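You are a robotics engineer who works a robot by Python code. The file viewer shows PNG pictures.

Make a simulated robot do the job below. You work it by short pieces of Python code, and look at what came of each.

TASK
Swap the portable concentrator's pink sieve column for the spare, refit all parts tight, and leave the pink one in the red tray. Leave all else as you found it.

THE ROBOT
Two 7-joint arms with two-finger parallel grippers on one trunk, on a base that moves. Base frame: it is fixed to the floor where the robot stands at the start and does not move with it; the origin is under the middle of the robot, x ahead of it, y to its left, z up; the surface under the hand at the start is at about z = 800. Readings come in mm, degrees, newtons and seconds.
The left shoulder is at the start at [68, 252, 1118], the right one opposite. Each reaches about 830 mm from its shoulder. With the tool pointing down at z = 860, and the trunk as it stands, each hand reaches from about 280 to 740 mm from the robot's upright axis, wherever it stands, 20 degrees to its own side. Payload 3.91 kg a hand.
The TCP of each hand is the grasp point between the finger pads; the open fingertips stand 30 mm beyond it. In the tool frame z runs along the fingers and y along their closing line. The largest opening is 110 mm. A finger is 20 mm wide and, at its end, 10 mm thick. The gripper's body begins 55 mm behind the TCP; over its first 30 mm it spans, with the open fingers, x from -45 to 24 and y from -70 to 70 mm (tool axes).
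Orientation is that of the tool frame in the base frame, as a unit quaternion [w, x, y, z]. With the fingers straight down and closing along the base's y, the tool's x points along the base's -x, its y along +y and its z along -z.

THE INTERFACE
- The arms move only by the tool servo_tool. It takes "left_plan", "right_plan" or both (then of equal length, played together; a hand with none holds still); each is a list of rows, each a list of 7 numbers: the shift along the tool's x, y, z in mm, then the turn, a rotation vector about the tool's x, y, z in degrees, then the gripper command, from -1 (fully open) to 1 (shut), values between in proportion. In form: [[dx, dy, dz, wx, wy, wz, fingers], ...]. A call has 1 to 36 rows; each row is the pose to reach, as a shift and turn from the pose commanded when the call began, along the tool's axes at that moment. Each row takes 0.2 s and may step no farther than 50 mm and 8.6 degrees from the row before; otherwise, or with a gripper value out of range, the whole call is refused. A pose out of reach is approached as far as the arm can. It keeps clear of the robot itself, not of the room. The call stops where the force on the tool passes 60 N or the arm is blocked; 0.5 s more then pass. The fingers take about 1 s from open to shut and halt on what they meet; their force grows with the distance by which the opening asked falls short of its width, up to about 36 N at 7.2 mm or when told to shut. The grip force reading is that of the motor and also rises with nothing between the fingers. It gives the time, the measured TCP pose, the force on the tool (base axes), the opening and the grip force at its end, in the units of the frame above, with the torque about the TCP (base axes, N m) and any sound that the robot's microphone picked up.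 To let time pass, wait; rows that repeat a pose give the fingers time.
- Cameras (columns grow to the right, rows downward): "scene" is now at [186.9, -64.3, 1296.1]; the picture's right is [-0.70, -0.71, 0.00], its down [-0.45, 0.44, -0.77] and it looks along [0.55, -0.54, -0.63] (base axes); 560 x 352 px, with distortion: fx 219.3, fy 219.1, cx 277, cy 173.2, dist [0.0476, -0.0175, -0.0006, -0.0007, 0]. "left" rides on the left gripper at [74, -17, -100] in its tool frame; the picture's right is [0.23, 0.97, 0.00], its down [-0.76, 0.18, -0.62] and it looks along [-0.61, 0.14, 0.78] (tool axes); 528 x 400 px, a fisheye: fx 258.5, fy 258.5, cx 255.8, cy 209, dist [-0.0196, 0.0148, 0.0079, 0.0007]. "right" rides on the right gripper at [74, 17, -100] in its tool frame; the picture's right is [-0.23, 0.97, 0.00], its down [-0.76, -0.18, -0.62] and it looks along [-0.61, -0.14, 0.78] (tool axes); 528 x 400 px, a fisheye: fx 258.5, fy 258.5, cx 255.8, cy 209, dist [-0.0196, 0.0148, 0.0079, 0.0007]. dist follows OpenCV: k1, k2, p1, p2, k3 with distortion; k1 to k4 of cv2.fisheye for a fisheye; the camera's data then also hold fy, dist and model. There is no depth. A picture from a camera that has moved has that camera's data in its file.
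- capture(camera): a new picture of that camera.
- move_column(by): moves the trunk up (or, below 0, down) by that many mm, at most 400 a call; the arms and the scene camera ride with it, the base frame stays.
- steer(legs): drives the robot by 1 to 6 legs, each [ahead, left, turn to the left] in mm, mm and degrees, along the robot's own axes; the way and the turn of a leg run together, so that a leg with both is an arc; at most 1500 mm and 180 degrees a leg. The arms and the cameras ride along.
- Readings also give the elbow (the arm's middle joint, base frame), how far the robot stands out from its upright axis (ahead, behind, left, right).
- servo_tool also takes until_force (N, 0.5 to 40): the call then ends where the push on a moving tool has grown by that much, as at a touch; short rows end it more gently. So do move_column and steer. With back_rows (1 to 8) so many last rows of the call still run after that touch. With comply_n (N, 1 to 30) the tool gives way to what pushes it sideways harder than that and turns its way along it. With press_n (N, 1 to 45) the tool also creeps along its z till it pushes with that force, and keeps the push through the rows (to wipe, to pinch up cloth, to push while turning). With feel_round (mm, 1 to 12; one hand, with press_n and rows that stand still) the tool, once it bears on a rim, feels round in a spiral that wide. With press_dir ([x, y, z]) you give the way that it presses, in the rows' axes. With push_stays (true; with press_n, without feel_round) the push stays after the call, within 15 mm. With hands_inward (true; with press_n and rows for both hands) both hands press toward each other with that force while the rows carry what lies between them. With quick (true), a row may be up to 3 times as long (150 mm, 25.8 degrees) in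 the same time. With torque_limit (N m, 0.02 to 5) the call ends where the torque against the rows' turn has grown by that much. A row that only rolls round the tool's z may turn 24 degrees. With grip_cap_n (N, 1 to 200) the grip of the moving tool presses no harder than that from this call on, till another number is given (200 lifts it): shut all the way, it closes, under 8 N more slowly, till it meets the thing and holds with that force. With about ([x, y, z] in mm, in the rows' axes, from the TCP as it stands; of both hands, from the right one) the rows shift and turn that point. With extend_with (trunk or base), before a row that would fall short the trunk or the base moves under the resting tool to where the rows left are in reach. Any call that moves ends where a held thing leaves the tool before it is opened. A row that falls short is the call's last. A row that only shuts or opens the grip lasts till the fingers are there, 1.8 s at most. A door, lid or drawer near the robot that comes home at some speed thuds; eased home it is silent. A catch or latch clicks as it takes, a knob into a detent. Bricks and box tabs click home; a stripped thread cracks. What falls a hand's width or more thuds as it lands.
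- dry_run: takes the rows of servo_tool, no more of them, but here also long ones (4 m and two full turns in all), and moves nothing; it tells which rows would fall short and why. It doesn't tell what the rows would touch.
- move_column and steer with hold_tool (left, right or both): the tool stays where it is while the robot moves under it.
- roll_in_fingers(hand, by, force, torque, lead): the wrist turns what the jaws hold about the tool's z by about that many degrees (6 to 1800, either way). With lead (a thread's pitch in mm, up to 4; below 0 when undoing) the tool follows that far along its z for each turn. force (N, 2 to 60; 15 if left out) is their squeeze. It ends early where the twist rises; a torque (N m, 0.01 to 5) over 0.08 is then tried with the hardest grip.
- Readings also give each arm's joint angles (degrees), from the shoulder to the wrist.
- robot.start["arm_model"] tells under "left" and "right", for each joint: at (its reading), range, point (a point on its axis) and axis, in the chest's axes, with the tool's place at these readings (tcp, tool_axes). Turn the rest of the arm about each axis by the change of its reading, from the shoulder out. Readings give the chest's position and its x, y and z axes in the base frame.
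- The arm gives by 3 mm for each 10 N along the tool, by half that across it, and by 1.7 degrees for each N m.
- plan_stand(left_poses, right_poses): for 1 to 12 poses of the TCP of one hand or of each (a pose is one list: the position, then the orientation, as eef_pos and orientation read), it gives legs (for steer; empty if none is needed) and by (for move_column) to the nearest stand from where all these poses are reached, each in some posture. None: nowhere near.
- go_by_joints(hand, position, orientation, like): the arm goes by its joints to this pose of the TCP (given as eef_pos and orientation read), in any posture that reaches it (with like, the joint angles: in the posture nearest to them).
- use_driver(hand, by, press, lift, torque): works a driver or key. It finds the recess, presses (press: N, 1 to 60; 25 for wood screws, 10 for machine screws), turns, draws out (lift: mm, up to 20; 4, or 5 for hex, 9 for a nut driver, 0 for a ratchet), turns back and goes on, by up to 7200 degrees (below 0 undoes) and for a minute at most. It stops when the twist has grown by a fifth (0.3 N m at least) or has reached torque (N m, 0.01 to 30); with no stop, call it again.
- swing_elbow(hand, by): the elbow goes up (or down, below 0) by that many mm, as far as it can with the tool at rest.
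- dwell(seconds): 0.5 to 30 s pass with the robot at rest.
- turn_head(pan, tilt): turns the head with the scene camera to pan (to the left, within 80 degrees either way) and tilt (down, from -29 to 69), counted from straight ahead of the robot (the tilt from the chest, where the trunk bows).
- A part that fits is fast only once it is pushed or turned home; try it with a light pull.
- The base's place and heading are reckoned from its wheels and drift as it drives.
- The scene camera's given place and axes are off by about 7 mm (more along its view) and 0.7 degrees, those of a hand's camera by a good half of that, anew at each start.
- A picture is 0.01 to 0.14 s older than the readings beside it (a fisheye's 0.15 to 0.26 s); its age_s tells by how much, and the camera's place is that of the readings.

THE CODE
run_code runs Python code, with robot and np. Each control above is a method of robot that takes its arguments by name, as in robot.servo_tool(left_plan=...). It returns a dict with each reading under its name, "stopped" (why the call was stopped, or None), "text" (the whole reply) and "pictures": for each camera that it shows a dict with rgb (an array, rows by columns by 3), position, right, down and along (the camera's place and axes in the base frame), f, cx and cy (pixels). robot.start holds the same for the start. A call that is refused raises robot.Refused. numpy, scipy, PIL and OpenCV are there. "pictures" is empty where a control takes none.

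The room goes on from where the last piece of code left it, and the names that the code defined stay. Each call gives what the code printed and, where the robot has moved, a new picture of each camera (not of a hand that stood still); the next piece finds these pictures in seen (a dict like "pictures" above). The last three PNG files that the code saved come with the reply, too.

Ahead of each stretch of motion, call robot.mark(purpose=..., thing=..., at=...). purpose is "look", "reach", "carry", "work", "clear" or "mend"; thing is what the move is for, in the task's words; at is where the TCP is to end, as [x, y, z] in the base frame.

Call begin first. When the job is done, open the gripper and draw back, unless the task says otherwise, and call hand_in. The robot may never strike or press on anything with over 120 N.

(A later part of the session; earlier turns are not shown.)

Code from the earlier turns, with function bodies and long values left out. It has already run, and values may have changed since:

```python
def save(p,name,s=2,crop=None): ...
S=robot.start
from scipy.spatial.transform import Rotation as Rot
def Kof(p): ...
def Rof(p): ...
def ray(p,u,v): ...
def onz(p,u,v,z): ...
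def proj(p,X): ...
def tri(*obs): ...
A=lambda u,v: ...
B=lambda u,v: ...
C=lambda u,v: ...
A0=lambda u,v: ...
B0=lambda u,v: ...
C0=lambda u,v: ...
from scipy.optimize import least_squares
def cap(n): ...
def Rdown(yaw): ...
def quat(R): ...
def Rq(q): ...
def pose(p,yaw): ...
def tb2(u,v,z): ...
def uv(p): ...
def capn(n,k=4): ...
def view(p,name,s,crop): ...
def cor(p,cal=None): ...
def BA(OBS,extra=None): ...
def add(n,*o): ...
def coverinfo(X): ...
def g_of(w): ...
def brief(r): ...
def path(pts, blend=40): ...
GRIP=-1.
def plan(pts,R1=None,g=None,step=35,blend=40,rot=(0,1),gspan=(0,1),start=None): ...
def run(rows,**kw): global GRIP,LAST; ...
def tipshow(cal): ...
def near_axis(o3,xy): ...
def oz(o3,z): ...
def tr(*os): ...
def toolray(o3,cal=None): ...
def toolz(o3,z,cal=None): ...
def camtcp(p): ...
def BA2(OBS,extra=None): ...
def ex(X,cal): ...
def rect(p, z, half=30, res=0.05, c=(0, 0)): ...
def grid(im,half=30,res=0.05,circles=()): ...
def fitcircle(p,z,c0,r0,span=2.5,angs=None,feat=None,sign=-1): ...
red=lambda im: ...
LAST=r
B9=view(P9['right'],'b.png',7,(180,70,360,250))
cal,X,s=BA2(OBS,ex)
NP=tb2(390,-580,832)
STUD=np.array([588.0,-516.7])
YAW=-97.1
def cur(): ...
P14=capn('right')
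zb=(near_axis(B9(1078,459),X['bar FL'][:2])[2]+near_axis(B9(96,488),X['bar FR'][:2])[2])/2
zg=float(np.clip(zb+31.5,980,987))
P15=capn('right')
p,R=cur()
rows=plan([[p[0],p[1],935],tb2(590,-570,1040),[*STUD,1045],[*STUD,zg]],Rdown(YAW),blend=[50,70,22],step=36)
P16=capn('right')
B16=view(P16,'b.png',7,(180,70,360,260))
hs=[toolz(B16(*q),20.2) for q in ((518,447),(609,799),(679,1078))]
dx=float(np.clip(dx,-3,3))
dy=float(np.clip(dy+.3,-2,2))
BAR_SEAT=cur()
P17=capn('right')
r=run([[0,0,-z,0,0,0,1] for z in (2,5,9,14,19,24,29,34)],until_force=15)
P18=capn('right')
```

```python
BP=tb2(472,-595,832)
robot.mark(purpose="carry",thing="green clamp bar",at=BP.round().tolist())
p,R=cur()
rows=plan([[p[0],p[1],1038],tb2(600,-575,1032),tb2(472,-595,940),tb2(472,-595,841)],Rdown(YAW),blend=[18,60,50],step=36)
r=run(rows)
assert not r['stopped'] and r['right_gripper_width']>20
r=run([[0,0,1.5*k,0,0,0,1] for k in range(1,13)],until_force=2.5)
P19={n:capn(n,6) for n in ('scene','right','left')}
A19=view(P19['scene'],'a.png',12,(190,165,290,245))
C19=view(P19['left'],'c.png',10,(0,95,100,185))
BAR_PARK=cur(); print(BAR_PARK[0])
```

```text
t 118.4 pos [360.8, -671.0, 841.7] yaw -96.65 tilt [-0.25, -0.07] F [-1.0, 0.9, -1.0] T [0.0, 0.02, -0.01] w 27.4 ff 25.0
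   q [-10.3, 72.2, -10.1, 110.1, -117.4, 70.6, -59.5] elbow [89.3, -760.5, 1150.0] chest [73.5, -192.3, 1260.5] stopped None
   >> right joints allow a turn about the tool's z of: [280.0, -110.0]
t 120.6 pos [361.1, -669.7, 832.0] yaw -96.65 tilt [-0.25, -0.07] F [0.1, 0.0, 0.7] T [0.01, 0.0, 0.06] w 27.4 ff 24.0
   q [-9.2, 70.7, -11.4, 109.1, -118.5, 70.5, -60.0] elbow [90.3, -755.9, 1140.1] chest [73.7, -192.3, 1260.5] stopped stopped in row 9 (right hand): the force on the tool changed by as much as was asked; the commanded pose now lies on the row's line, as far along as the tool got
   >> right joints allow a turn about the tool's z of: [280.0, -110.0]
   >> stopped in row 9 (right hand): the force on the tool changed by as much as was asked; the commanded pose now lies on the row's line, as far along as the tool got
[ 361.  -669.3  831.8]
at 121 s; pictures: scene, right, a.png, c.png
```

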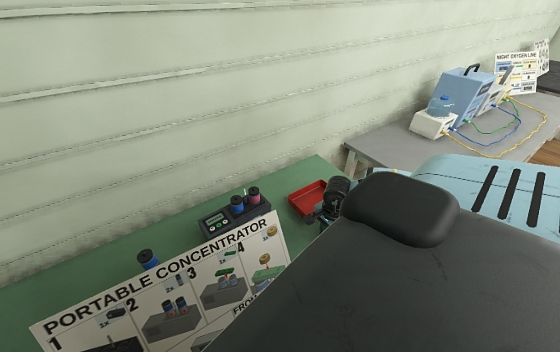

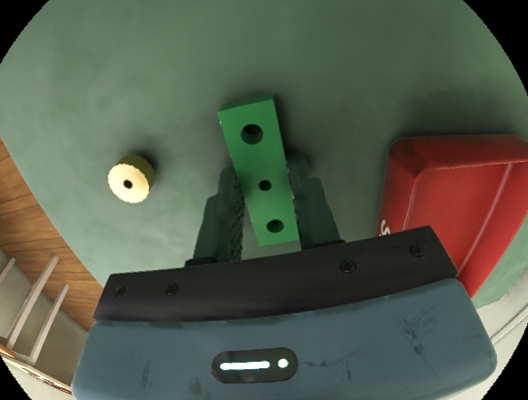

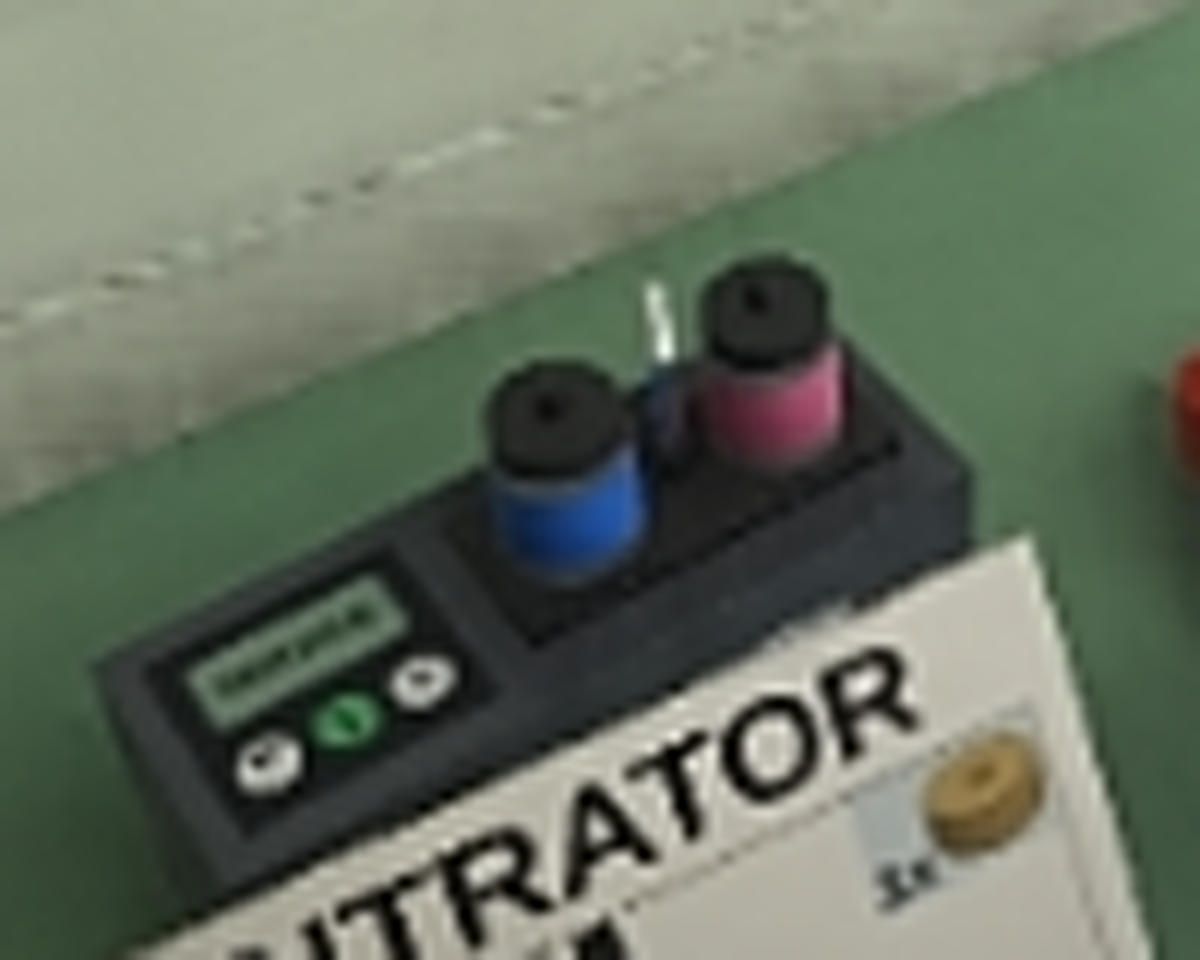

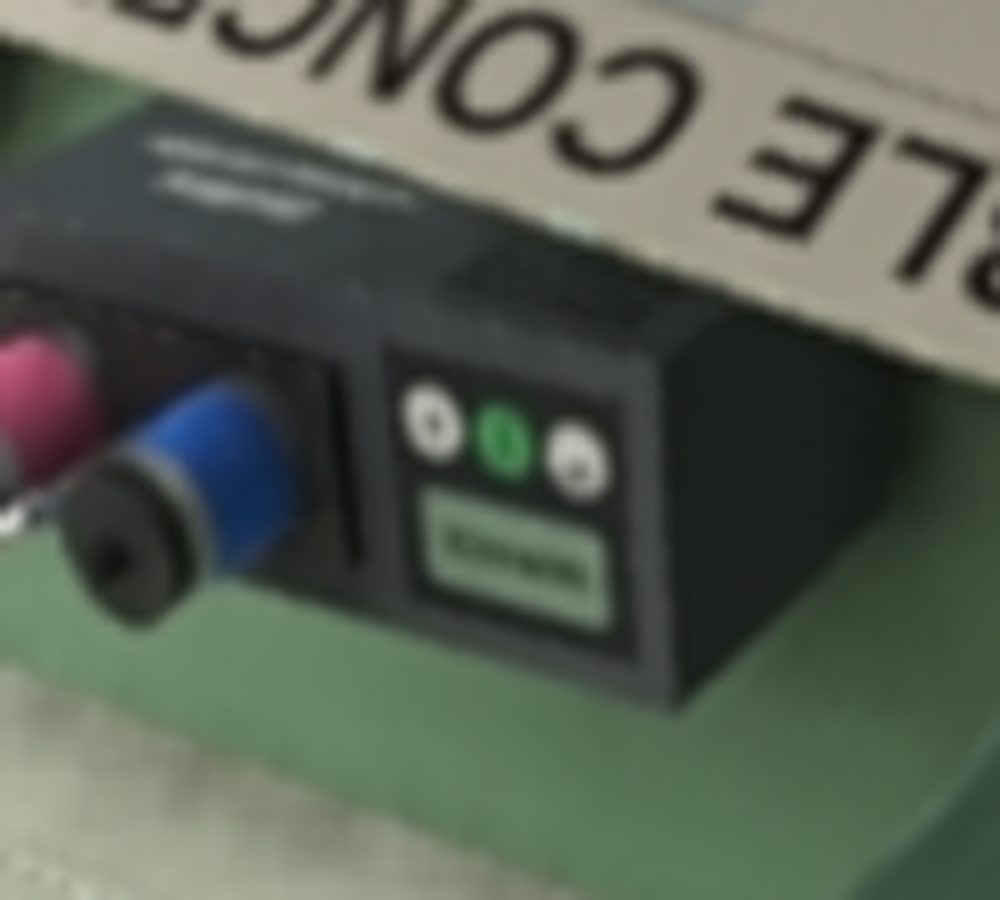

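```python
PINK=np.array([584.1,-548.2])
robot.mark(purpose="clear",thing="green clamp bar",at=[361,-669,900])
r=run([[0,0,0,0,0,0,g_of(42)]])
P20=capn('right')
robot.mark(purpose="reach",thing="pink sieve column",at=[584,-548,952])
p,R=cur()
rows=plan([[p[0],p[1],935],tb2(600,-575,1030),[*PINK,1035],[*PINK,952]],Rdown(YAW),g=g_of(58),gspan=(.15,.5),blend=[50,60,28],step=36)
r=run(rows)
P21=capn('right'); B21=view(P21,'b.png',6,(160,70,380,270)); print(cur()[0])
```

```text
t 121.2 pos [361.1, -669.7, 831.9] yaw -96.65 tilt [-0.25, -0.07] F [0.6, -0.1, -0.3] T [-0.02, 0.01, 0.04] w 42.1 ff 0.2
   q [-9.2, 70.7, -11.4, 109.1, -118.6, 70.5, -60.0] elbow [90.3, -755.9, 1140.1] chest [73.6, -192.2, 1260.5] stopped None
   >> right_mean force: [0.02, 0.31, 0.0]
   >> right joints allow a turn about the tool's z of: [280.0, -110.0]
t 124.9 pos [583.7, -548.3, 953.1] yaw -97.29 tilt [0.16, -0.01] F [0.4, 0.5, -0.4] T [-0.02, -0.02, 0.01] w 58.1 ff 0.0
   q [-62.6, 140.6, 34.3, 84.3, -65.4, 51.0, -54.2] elbow [355.9, -643.6, 1324.2] chest [72.9, -192.1, 1260.4] stopped None
   >> right joints allow a turn about the tool's z of: [230.0, -120.0]
[ 584.  -548.5  953. ]
at 125 s; pictures: scene, right, b.png
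```

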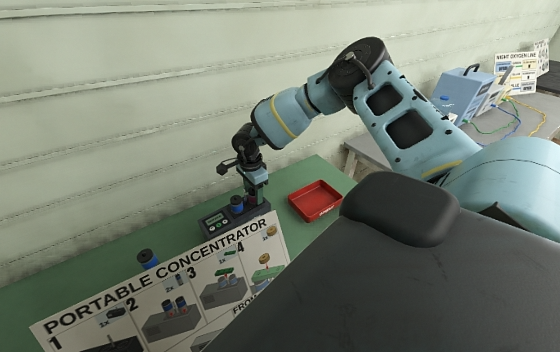

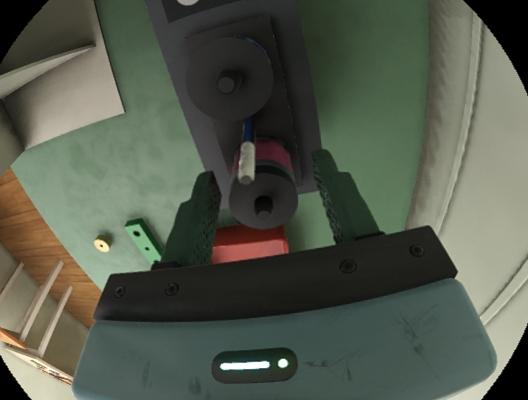

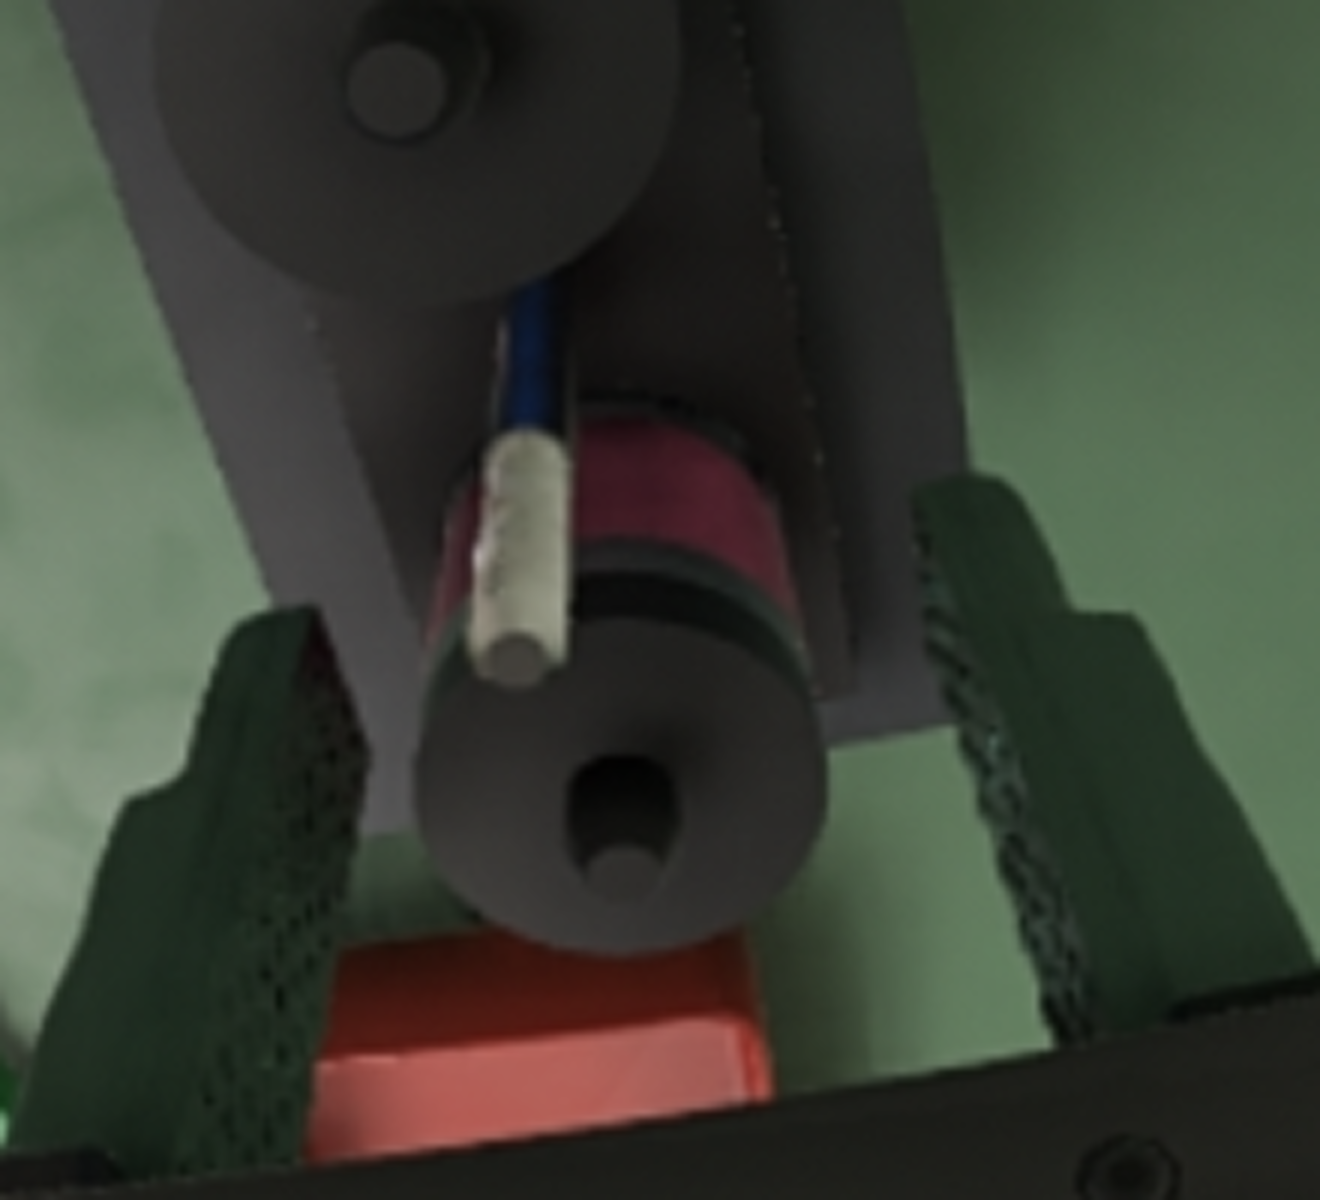

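```python
def circ(V,pts,z):
    q=np.array([toolz(V(*a),z)[:2] for a in pts]); s=least_squares(lambda x:np.linalg.norm(q-x[:2],axis=1)-x[2],np.r_[q.mean(0),15]); return s.x[:2].round(2).tolist(),round(2*s.x[2],2),round(float(np.abs(s.fun).max()),2)
for z in (-1,0,1): print(z,circ(B21,[(415,790),(470,905),(620,955),(760,915),(829,790),(790,690),(625,616)],z),circ(B21,[(153,60),(215,215),(400,307),(600,235),(682,50)],z))
c=circ(B21,[(415,790),(470,905),(620,955),(760,915),(829,790),(790,690),(625,616)],0)[0]
dx,dy=float(np.clip(c[0],-2,2)),float(np.clip(c[1]+.3,-2,2))
r=run([[dx,dy,0,0,0,0,g_of(44)],[dx,dy,0,0,0,0,1]],grip_cap_n=200)
COL_SEAT=cur(); print(COL_SEAT[0]); P22=capn('right'); B22=view(P22,'a.png',5,(160,0,380,270))
robot.mark(purpose="work",thing="pink sieve column",at=[584,-548,970])
r=run([[0,0,-2.*k,0,0,0,1] for k in range(1,9)])
P23=capn('right'); B23=view(P23,'b.png',5,(160,0,380,270)); print(cur()[0])
```

```text
-1 ([1.56, -1.08], np.float64(35.08), 0.36) ([63.91, -1.34], np.float64(34.92), 0.12)
0 ([0.81, -1.22], np.float64(35.42), 0.36) ([63.77, -1.48], np.float64(35.26), 0.12)
1 ([0.06, -1.36], np.float64(35.76), 0.37) ([63.62, -1.62], np.float64(35.6), 0.12)
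t 125.6 pos [584.0, -546.6, 953.0] yaw -97.29 tilt [0.16, -0.01] F [-0.8, 0.7, -0.2] T [0.05, 0.07, 0.02] w 35.6 ff 36.2
   q [-62.6, 140.6, 34.2, 84.5, -65.4, 51.0, -54.0] elbow [353.7, -642.5, 1325.8] chest [72.9, -192.0, 1260.4] stopped None
   >> right joints allow a turn about the tool's z of: [230.0, -120.0]
[ 583.9 -547.3  952.3]
t 127.6 pos [583.4, -548.4, 965.9] yaw -97.29 tilt [0.09, 0.08] F [0.1, -0.6, -2.1] T [0.01, -0.01, 0.02] w 35.4 ff 36.2
   q [-60.8, 139.4, 35.3, 85.7, -66.2, 53.1, -53.5] elbow [346.3, -646.4, 1331.8] chest [73.4, -192.2, 1260.1] stopped None
   >> right joints allow a turn about the tool's z of: [230.0, -120.0]
[ 583.6 -548.   967.1]
at 128 s; pictures: scene, right, a.png, b.png
```

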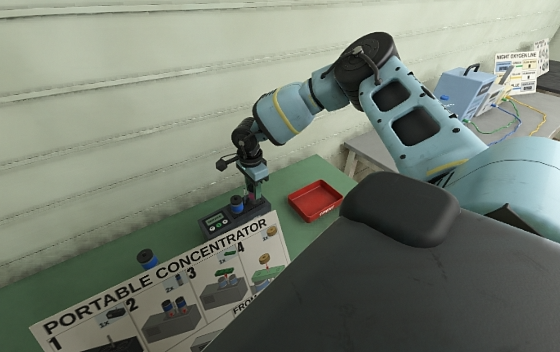

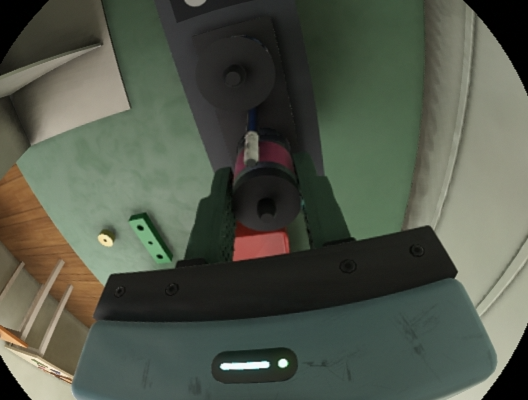

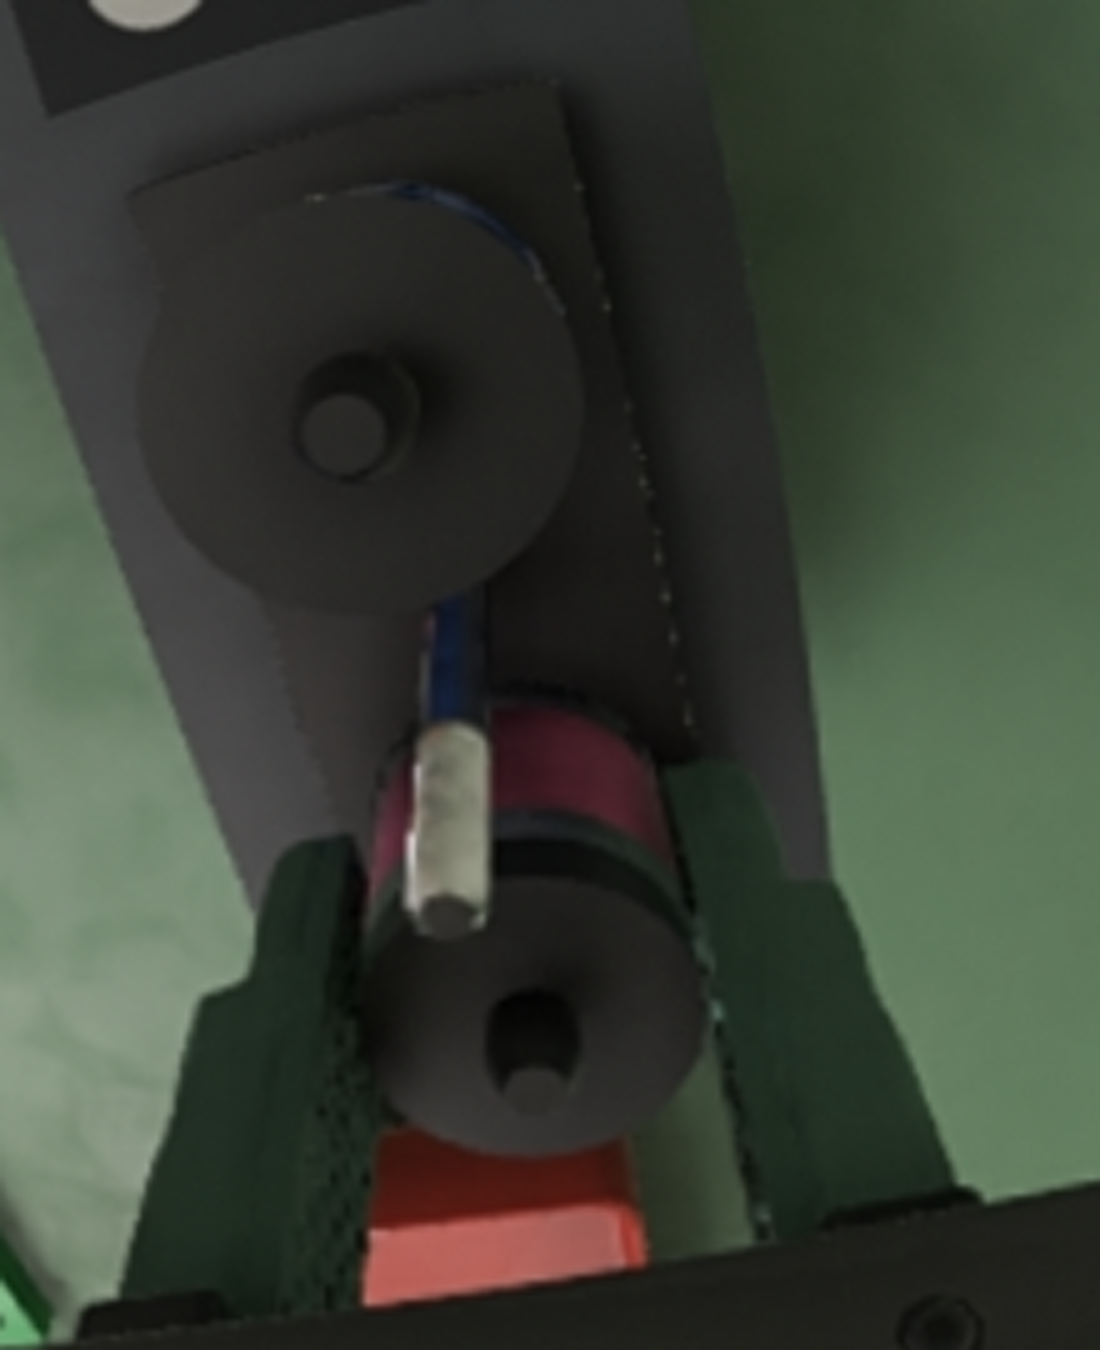

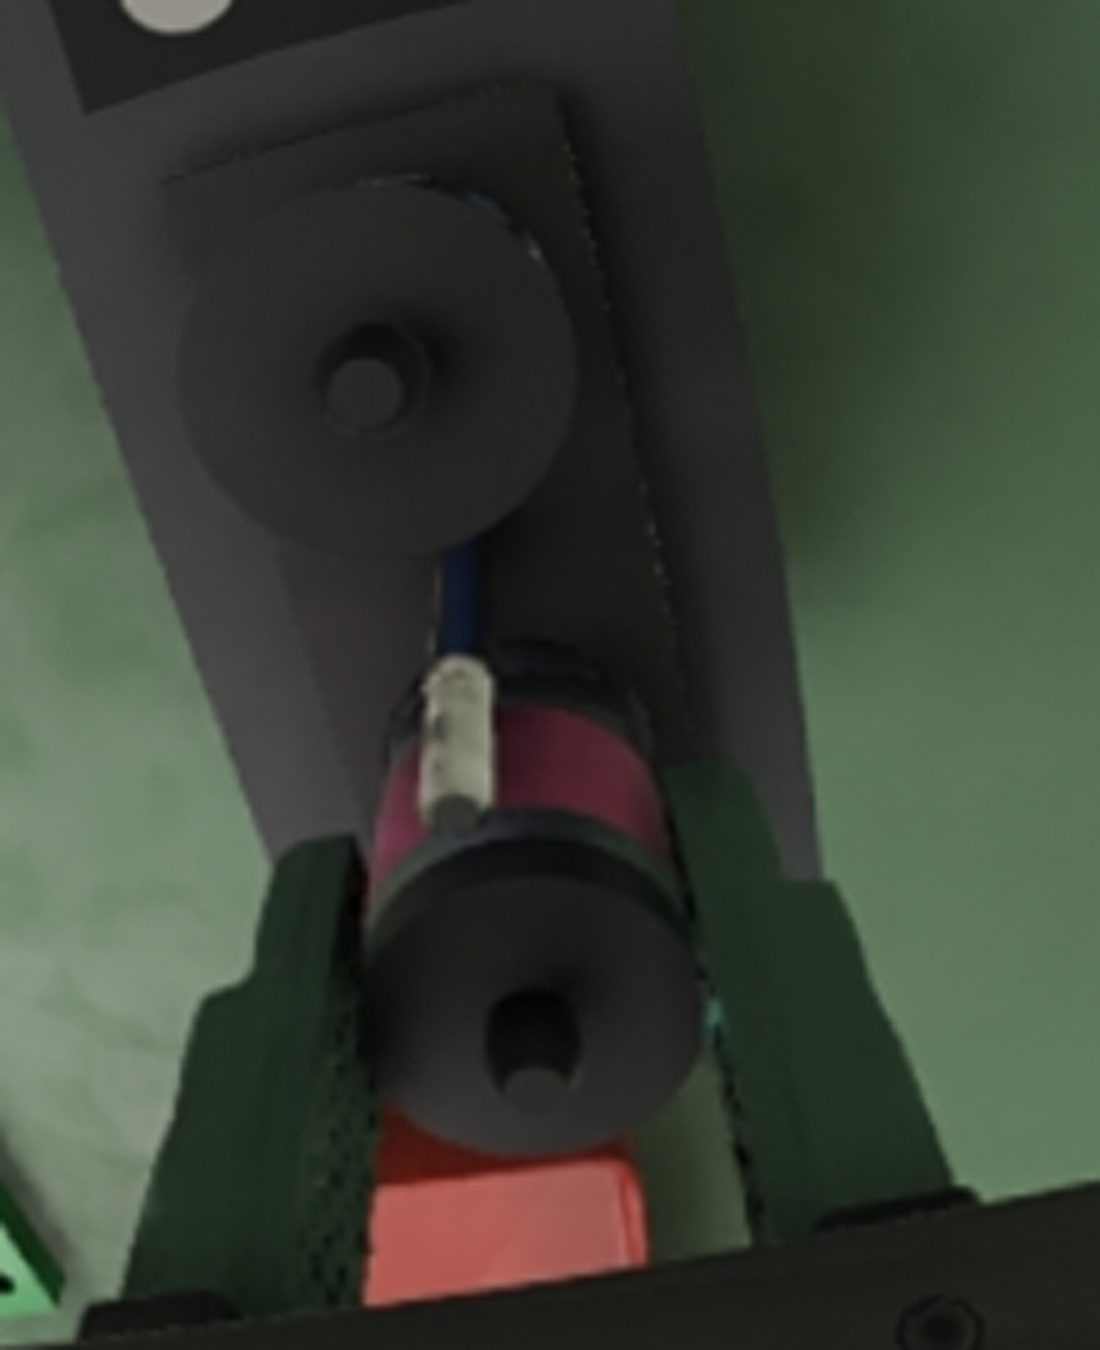

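```python
robot.mark(purpose="carry",thing="pink sieve column",at=[490,-765,918])
r=run(plan([[583.9,-547.8,1035]],step=16))
P24={n:capn(n) for n in ('scene','right')}; print(cur()[0])
A24=view(P24['scene'],'a.png',8,(200,130,360,245)); B24=view(P24['right'],'b.png',4,(160,0,380,270))
```

```text
t 129.4 pos [583.9, -547.4, 1035.4] yaw -97.29 tilt [0.16, -0.01] F [-0.9, -0.2, -1.5] T [0.0, -0.01, 0.01] w 35.4 ff 36.0
   q [-52.1, 137.9, 35.5, 88.2, -63.5, 60.1, -54.4] elbow [330.6, -654.7, 1365.0] chest [72.2, -193.0, 1260.7] stopped None
   >> right joints allow a turn about the tool's z of: [230.0, -120.0]
[ 583.9 -547.9 1035.7]
at 129 s; pictures: scene, right, a.png, b.png
```

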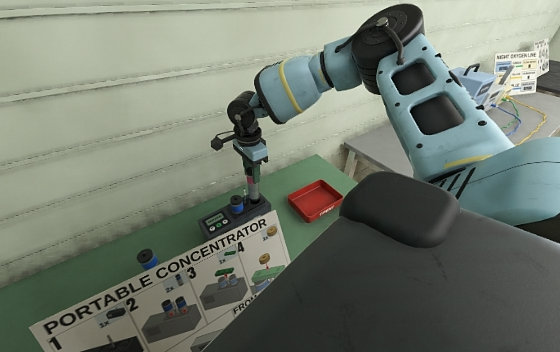

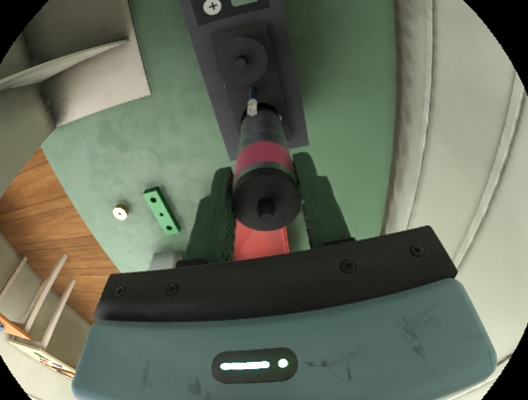

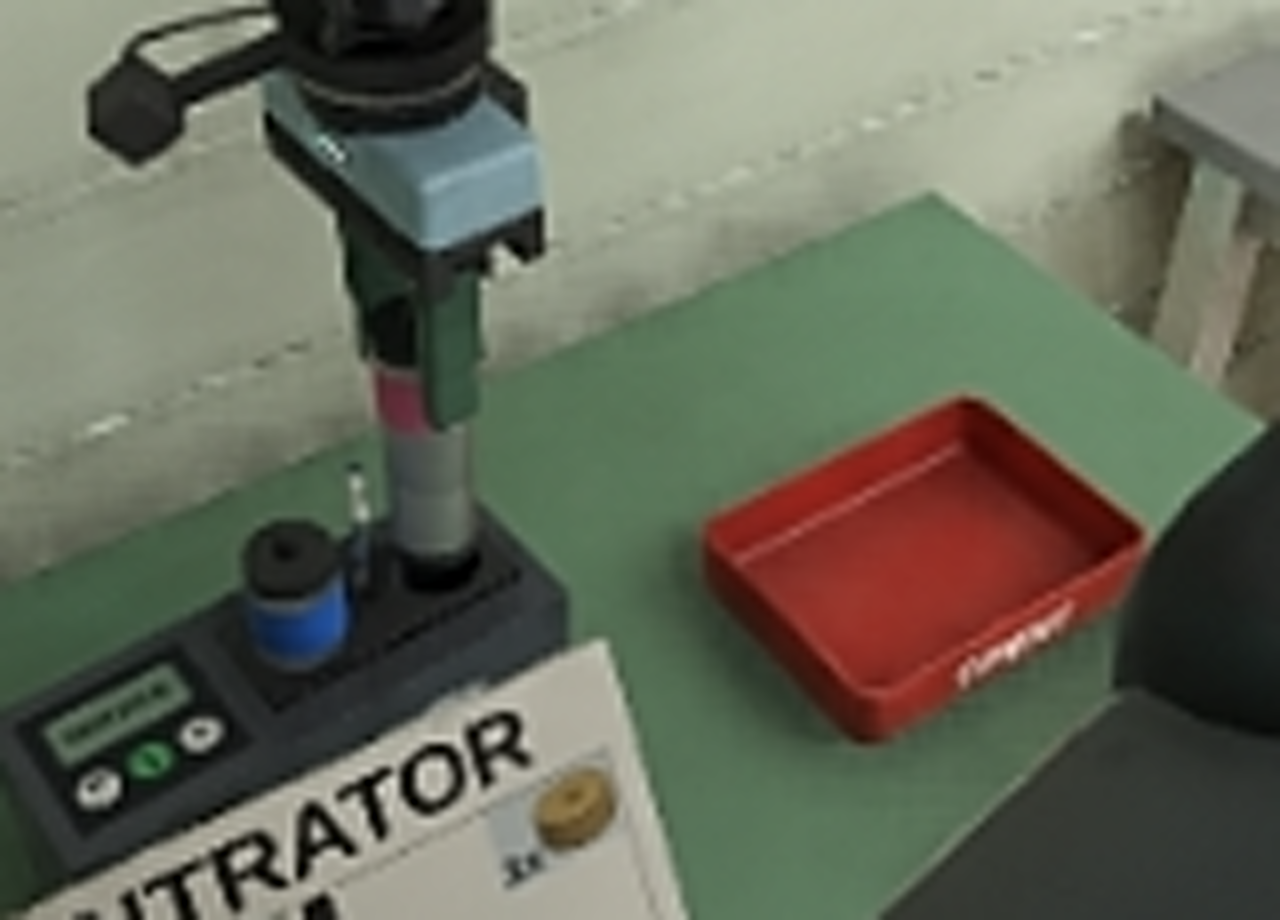

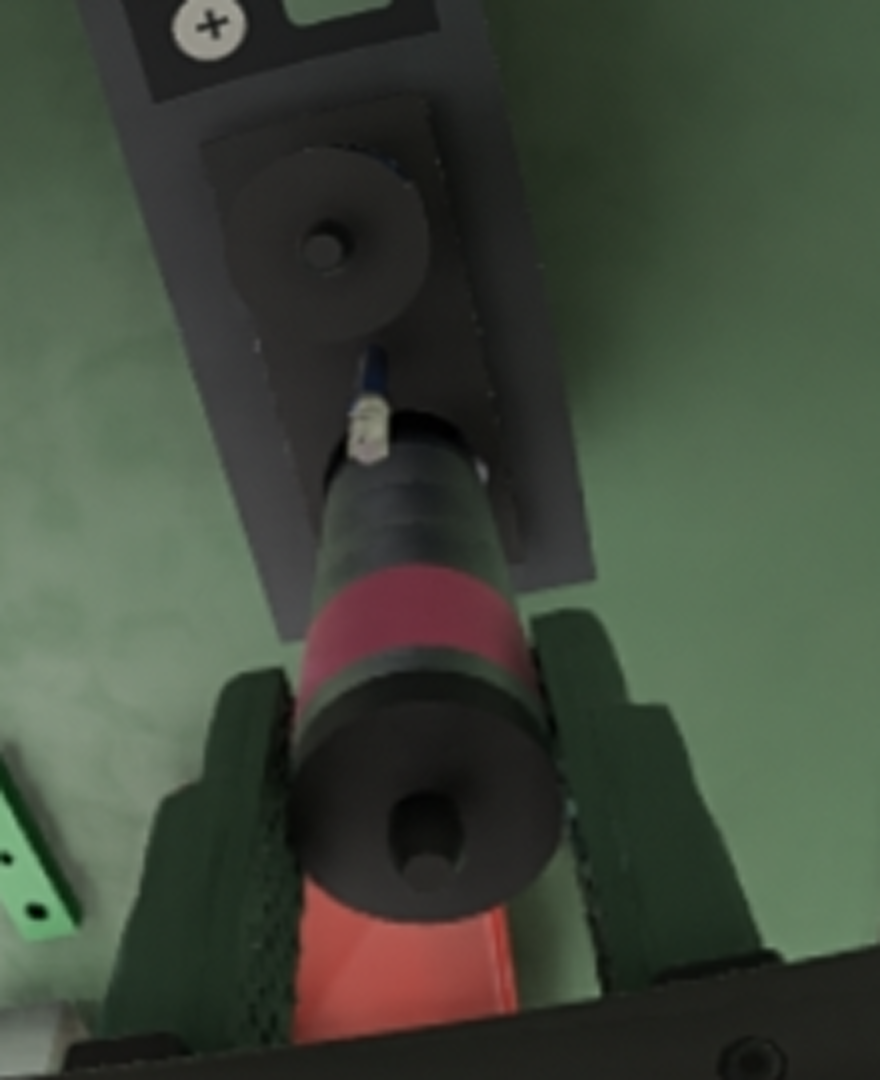

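```python
cs=[oz(A24(*q),840) for q in ((702,533),(968,390),(1150,530),(870,700))]; print([uv(c) for c in cs]); TC=np.mean(cs,0); print(TC,uv(TC))
p,R=cur()
robot.mark(purpose="carry",thing="pink sieve column",at=[round(TC[0]),round(TC[1]),920])
rows=plan([[p[0],p[1],1062],[TC[0],TC[1],1045],[TC[0],TC[1],942]],Rdown(YAW),blend=[20,60],step=34)
d=robot.dry_run(right_plan=rows)['text']; print(len(rows),d)
if d.startswith('every row'): r=run(rows)
P25={n:capn(n) for n in ('scene','right')}; print(cur()[0])
A25=view(P25['scene'],'a.png',8,(200,130,360,245)); B25=view(P25['right'],'b.png',4,(130,0,400,270))
```

```text
[array([ 672. , -578.9,  840. ]), array([ 676.9, -754.7,  840. ]), array([ 554. , -756.5,  840. ]), array([ 551.3, -579.6,  840. ])]
[ 487.  -764.7  840. ] [ 613.6 -667.4  840. ]
13 every row is in reach
t 132.4 pos [487.0, -764.6, 941.6] yaw -97.29 tilt [0.16, -0.01] F [0.8, -0.2, -1.0] T [0.0, -0.02, 0.02] w 35.4 ff 36.2
   q [-53.6, 112.1, 25.4, 82.3, -71.6, 54.9, -80.1] elbow [230.9, -748.9, 1301.0] chest [72.2, -193.0, 1260.7] stopped None
   >> right joints allow a turn about the tool's z of: [290.0, -90.0]
[ 487.6 -764.8  941.4]
at 132 s; pictures: scene, right, a.png, b.png
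```

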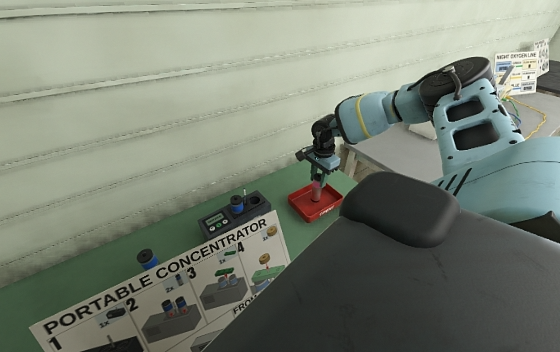

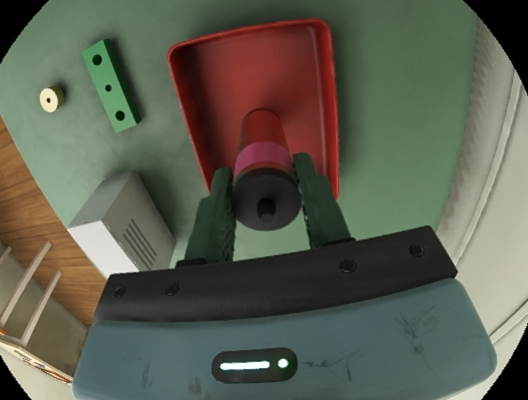

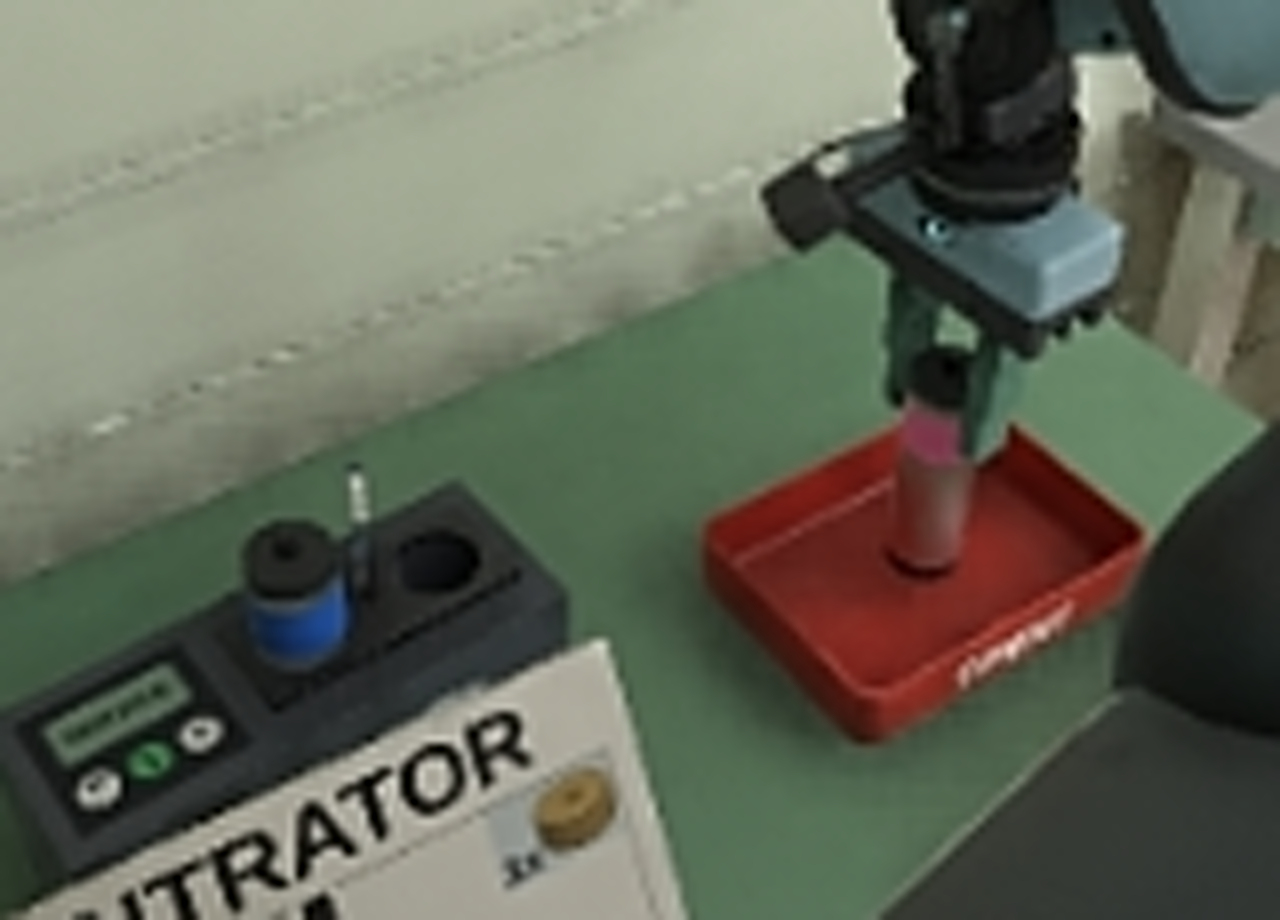

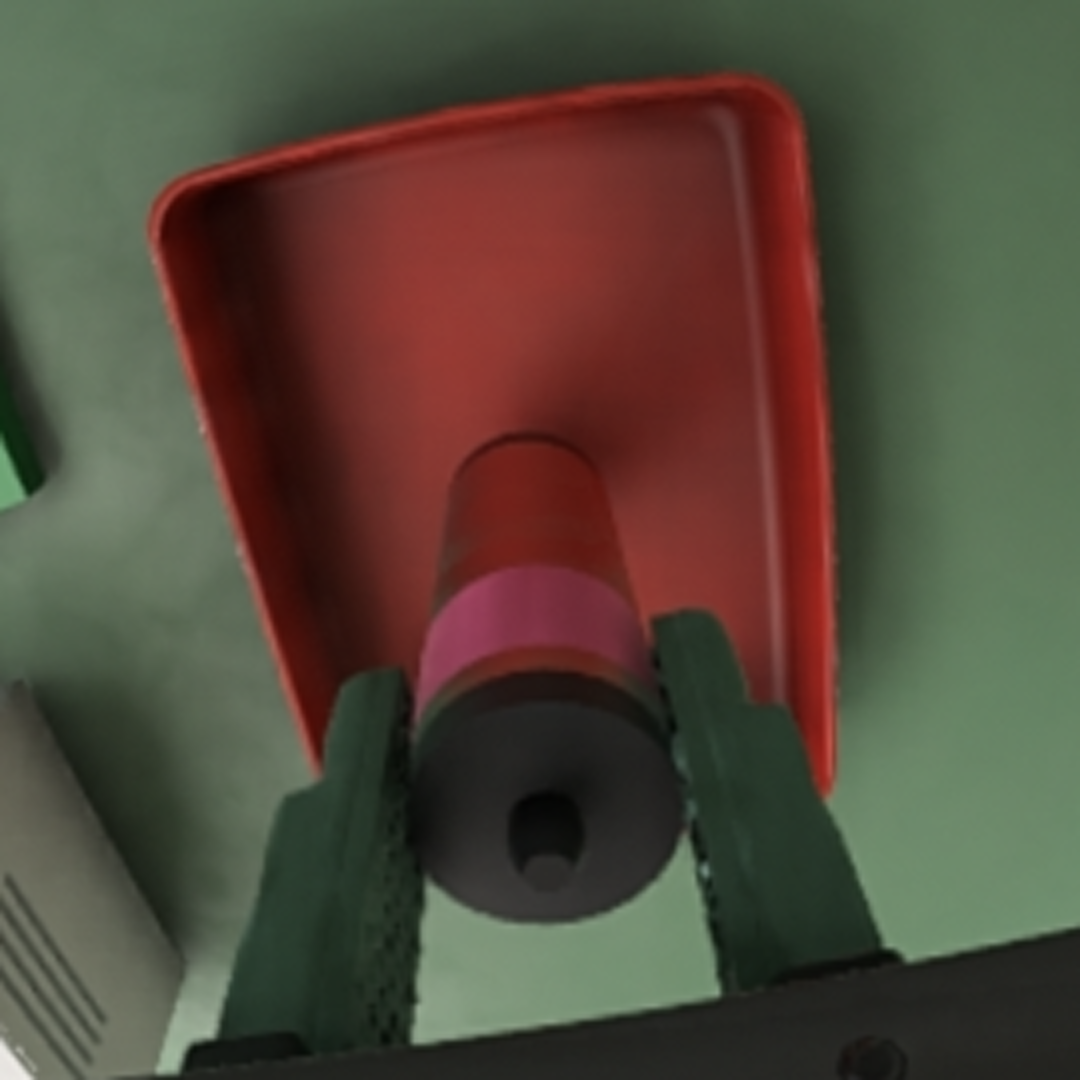

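```python
r=run([[0,0,z,0,0,0,1] for z in (4,9,13,16,18,20,22,24,26,28,30,32,34,36)],until_force=3)
print(cur()[0])
# reach check for the spare
p,R=cur(); SP=np.array([623.5,-221.0])
rows=plan([[p[0],p[1],1070],[595,-500,1090],[*SP,1070],[*SP,915]],Rdown(YAW),blend=[60,60,60],step=45)
print(len(rows),robot.dry_run(right_plan=rows)['text'])
```

```text
t 134.5 pos [486.4, -764.8, 920.8] yaw -97.29 tilt [0.16, -0.01] F [0.1, -0.1, 1.1] T [0.01, -0.03, 0.01] w 35.4 ff 36.0
   q [-56.6, 115.1, 22.6, 80.6, -67.5, 50.1, -81.7] elbow [240.8, -741.1, 1299.8] chest [71.7, -193.0, 1261.0] stopped stopped in row 8 (right hand): the force on the tool changed by as much as was asked; the commanded pose now lies on the row's line, as far along as the tool got
   >> right joints allow a turn about the tool's z of: [300.0, -90.0]
   >> stopped in row 8 (right hand): the force on the tool changed by as much as was asked; the commanded pose now lies on the row's line, as far along as the tool got
[ 486.9 -765.3  921.5]
21 right hand would fall short: row 13, 14, 15, 16, 17, 18, 19, 20, 21 (row 13: joint 1, 2 at its end (1 is at the shoulder); short by 10.0 mm and 0.0 degrees; another posture of the arm reaches the last pose; with extend_with the robot looks for a place from which the rows are in reach)
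at 135 s; pictures: scene, right
```

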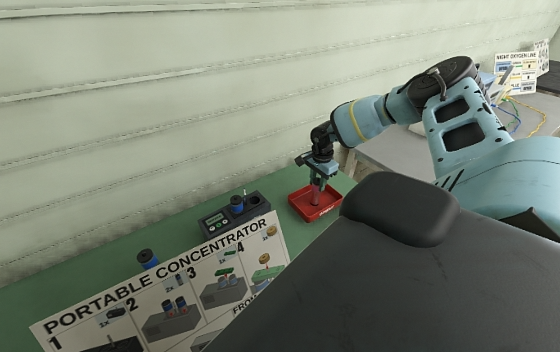

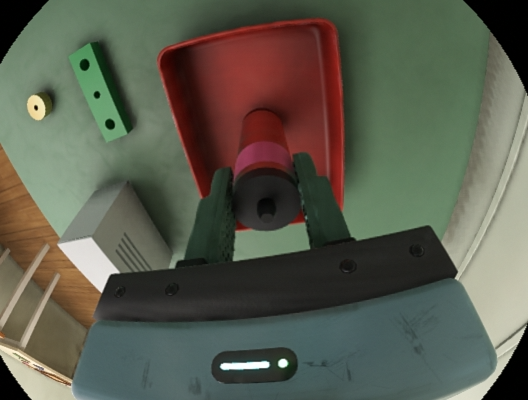

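```python
AM=S['arm_model']
def chest(r=None):
    r=r or LAST; return np.array(r['chest position'],float),np.array(r['chest axes'],float).T
def fk(q,side='right',ch=None):
    m=AM[side]; R=np.eye(3); t=np.zeros(3); pts=[]
    for i in range(7):
        a=np.array(m['axis'][i],float); a/=np.linalg.norm(a); c=np.array(m['point'][i],float)
        pts.append(R@c+t); Ri=Rot.from_rotvec(a*np.radians(q[i]-m['at'][i])).as_matrix()
        t=R@(c-Ri@c)+t; R=R@Ri
    cp,cR=ch or chest()
    return cp+cR@(R@np.array(m['tcp'])+t), cR@R@np.array(m['tool_axes']).T, np.array([cp+cR@x for x in pts])
p_,R_,pts=fk(LAST['right_joint angles']); print(p_,R_*100,pts)
def ik(p,R,q0,side='right',ch=None,fix=None,margin=3):
    lo,hi=np.array(AM[side]['range']).T; lo=lo+margin; hi=hi-margin; q0=np.clip(q0,lo+.01,hi-.01)
    def f(q):
        a,b,_=fk(q,side,ch); e=np.r_[a-p,np.degrees(Rot.from_matrix(R.T@b).as_rotvec())*3,(q-q0)*.002]
        if fix: e=np.r_[e,(q[fix[0]]-fix[1])]
        return e
    s=least_squares(f,q0,bounds=(lo,hi),max_nfev=40); return s.x,np.linalg.norm(s.fun[:6])
BT=np.array([X['board TL']+(X['board TR']-X['board TL'])*t for t in np.linspace(0,1,40)])
def clear(pts):
    seg=np.vstack([pts[i]+(pts[j]-pts[i])*t for i,j in ((1,3),(3,5)) for t in np.linspace(0,1,25)])
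    return np.min(np.linalg.norm(seg[:,None]-BT[None],axis=2))
SP=np.array([620.5,-222.])
for name,pp in (('spare',[*SP,917]),('socket',[*PINK,952]),('socket hi',[*PINK,1080]),('tray hi',[487,-765,1050])):
    print(name)
    for j3 in (-140,-125,-110,-95,-80,-60):
        q,e=ik(np.array(pp),Rdown(YAW),np.array([90,10,j3,50,-70,70,-40.]),fix=(2,j3)); _,_,pts=fk(q)
        print('  ',q,round(e,1),pts[3],round(clear(pts)))
```

```text
[ 485.5 -763.9  921.5] [[  12.5   99.2    0.1]
 [  99.2  -12.6    0.1]
 [   0.1    0.1 -100. ]] [[  92.  -374.9 1258.4]
 [  92.2 -444.9 1258.4]
 [ 130.6 -535.2 1276.8]
 [ 241.5 -741.  1299.4]
 [ 324.9 -767.2 1245.3]
 [ 485.3 -764.  1111.4]
 [ 485.3 -764.  1056.4]]
spare
   [ 103.6   -5.4 -140.    56.1  -50.9   54.5  -36.9] 0.0 [ 422.2 -393.5 1269.7] 139
   [  97.9   -0.2 -125.    56.1  -68.4   61.7  -32. ] 0.0 [ 424.9 -418.4 1242.7] 134
   [  91.2    3.2 -110.    56.1  -83.8   69.6  -29.9] 0.0 [ 422.9 -434.9 1211.1] 123
   [ 84.1   4.8 -95.   56.1 -98.   77.5 -30. ] 0.0 [ 416.4 -442.5 1177.6] 104
   [  76.8    4.5  -80.    56.1 -111.8   85.1  -32. ] 0.0 [ 406.3 -441.  1144.4] 77
   [  67.5    1.1  -60.    56.1 -130.8   94.2  -37.6] 0.0 [ 388.  -424.9 1104.2] 42
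socket
   [ 114.6   41.9 -140.    84.   -69.9   54.4  -52.8] 0.0 [ 348.7 -652.2 1312.3] 194
   [ 106.5   47.2 -125.    84.   -80.    62.6  -50.2] 0.0 [ 336.7 -671.8 1278.9] 190
   [  97.3   50.3 -110.    84.   -88.    69.9  -49.4] 0.0 [ 326.8 -682.6 1246.8] 185
   [ 87.6  51.7 -95.   84.  -95.   76.6 -49.6] 0.0 [ 318.5 -687.  1215.7] 179
   [  77.7   51.4  -80.    84.  -101.7   83.1  -50.5] 0.0 [ 311.4 -686.2 1184.8] 172
   [  65.1   48.4  -60.    84.  -111.2   92.   -53.2] 0.0 [ 303.3 -676.3 1141.9] 158
socket hi
   [ 130.5   44.  -140.    87.9  -63.9   67.3  -54.5] 0.0 [ 317.5 -661.6 1376.4] 275
   [ 122.    49.3 -125.    87.9  -73.2   75.2  -51.2] 0.0 [ 314.4 -680.8 1340. ] 270
   [ 112.5   52.5 -110.    87.9  -80.6   82.3  -49.5] 0.0 [ 313.  -691.2 1306.1] 264
   [102.4  53.8 -95.   87.9 -87.1  89.  -48.8] 0.0 [ 312.9 -695.4 1274. ] 255
   [ 92.2  53.5 -80.   87.9 -93.5  95.5 -48.9] 0.0 [ 313.8 -694.6 1242.4] 244
   [  79.    50.6  -60.    87.9 -102.7  104.6  -50.2] 0.0 [ 316.8 -685.  1198.7] 225
tray hi
   [ 135.5   76.2 -140.    86.2  -80.6   77.8  -77.6] 0.0 [ 184.3 -763.4 1300.1] 344
   [ 124.1   78.5 -125.    86.2  -84.3   81.4  -77.1] 0.0 [ 181.4 -766.  1283. ] 343
   [ 111.8   79.7 -110.    86.2  -87.1   84.2  -76.9] 0.0 [ 179.8 -767.2 1269.7] 342
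   [ 99.2  80.2 -95.   86.2 -89.5  86.6 -76.8] 0.0 [ 178.9 -767.7 1258. ] 341
   [ 86.5  80.1 -80.   86.2 -91.8  88.9 -76.8] 0.0 [ 178.4 -767.6 1246.8] 340
   [ 69.9  79.  -60.   86.2 -95.3  92.3 -77. ] 0.0 [ 178.5 -766.5 1230.2] 337
at 135 s; pictures: none, as the robot has not moved
```

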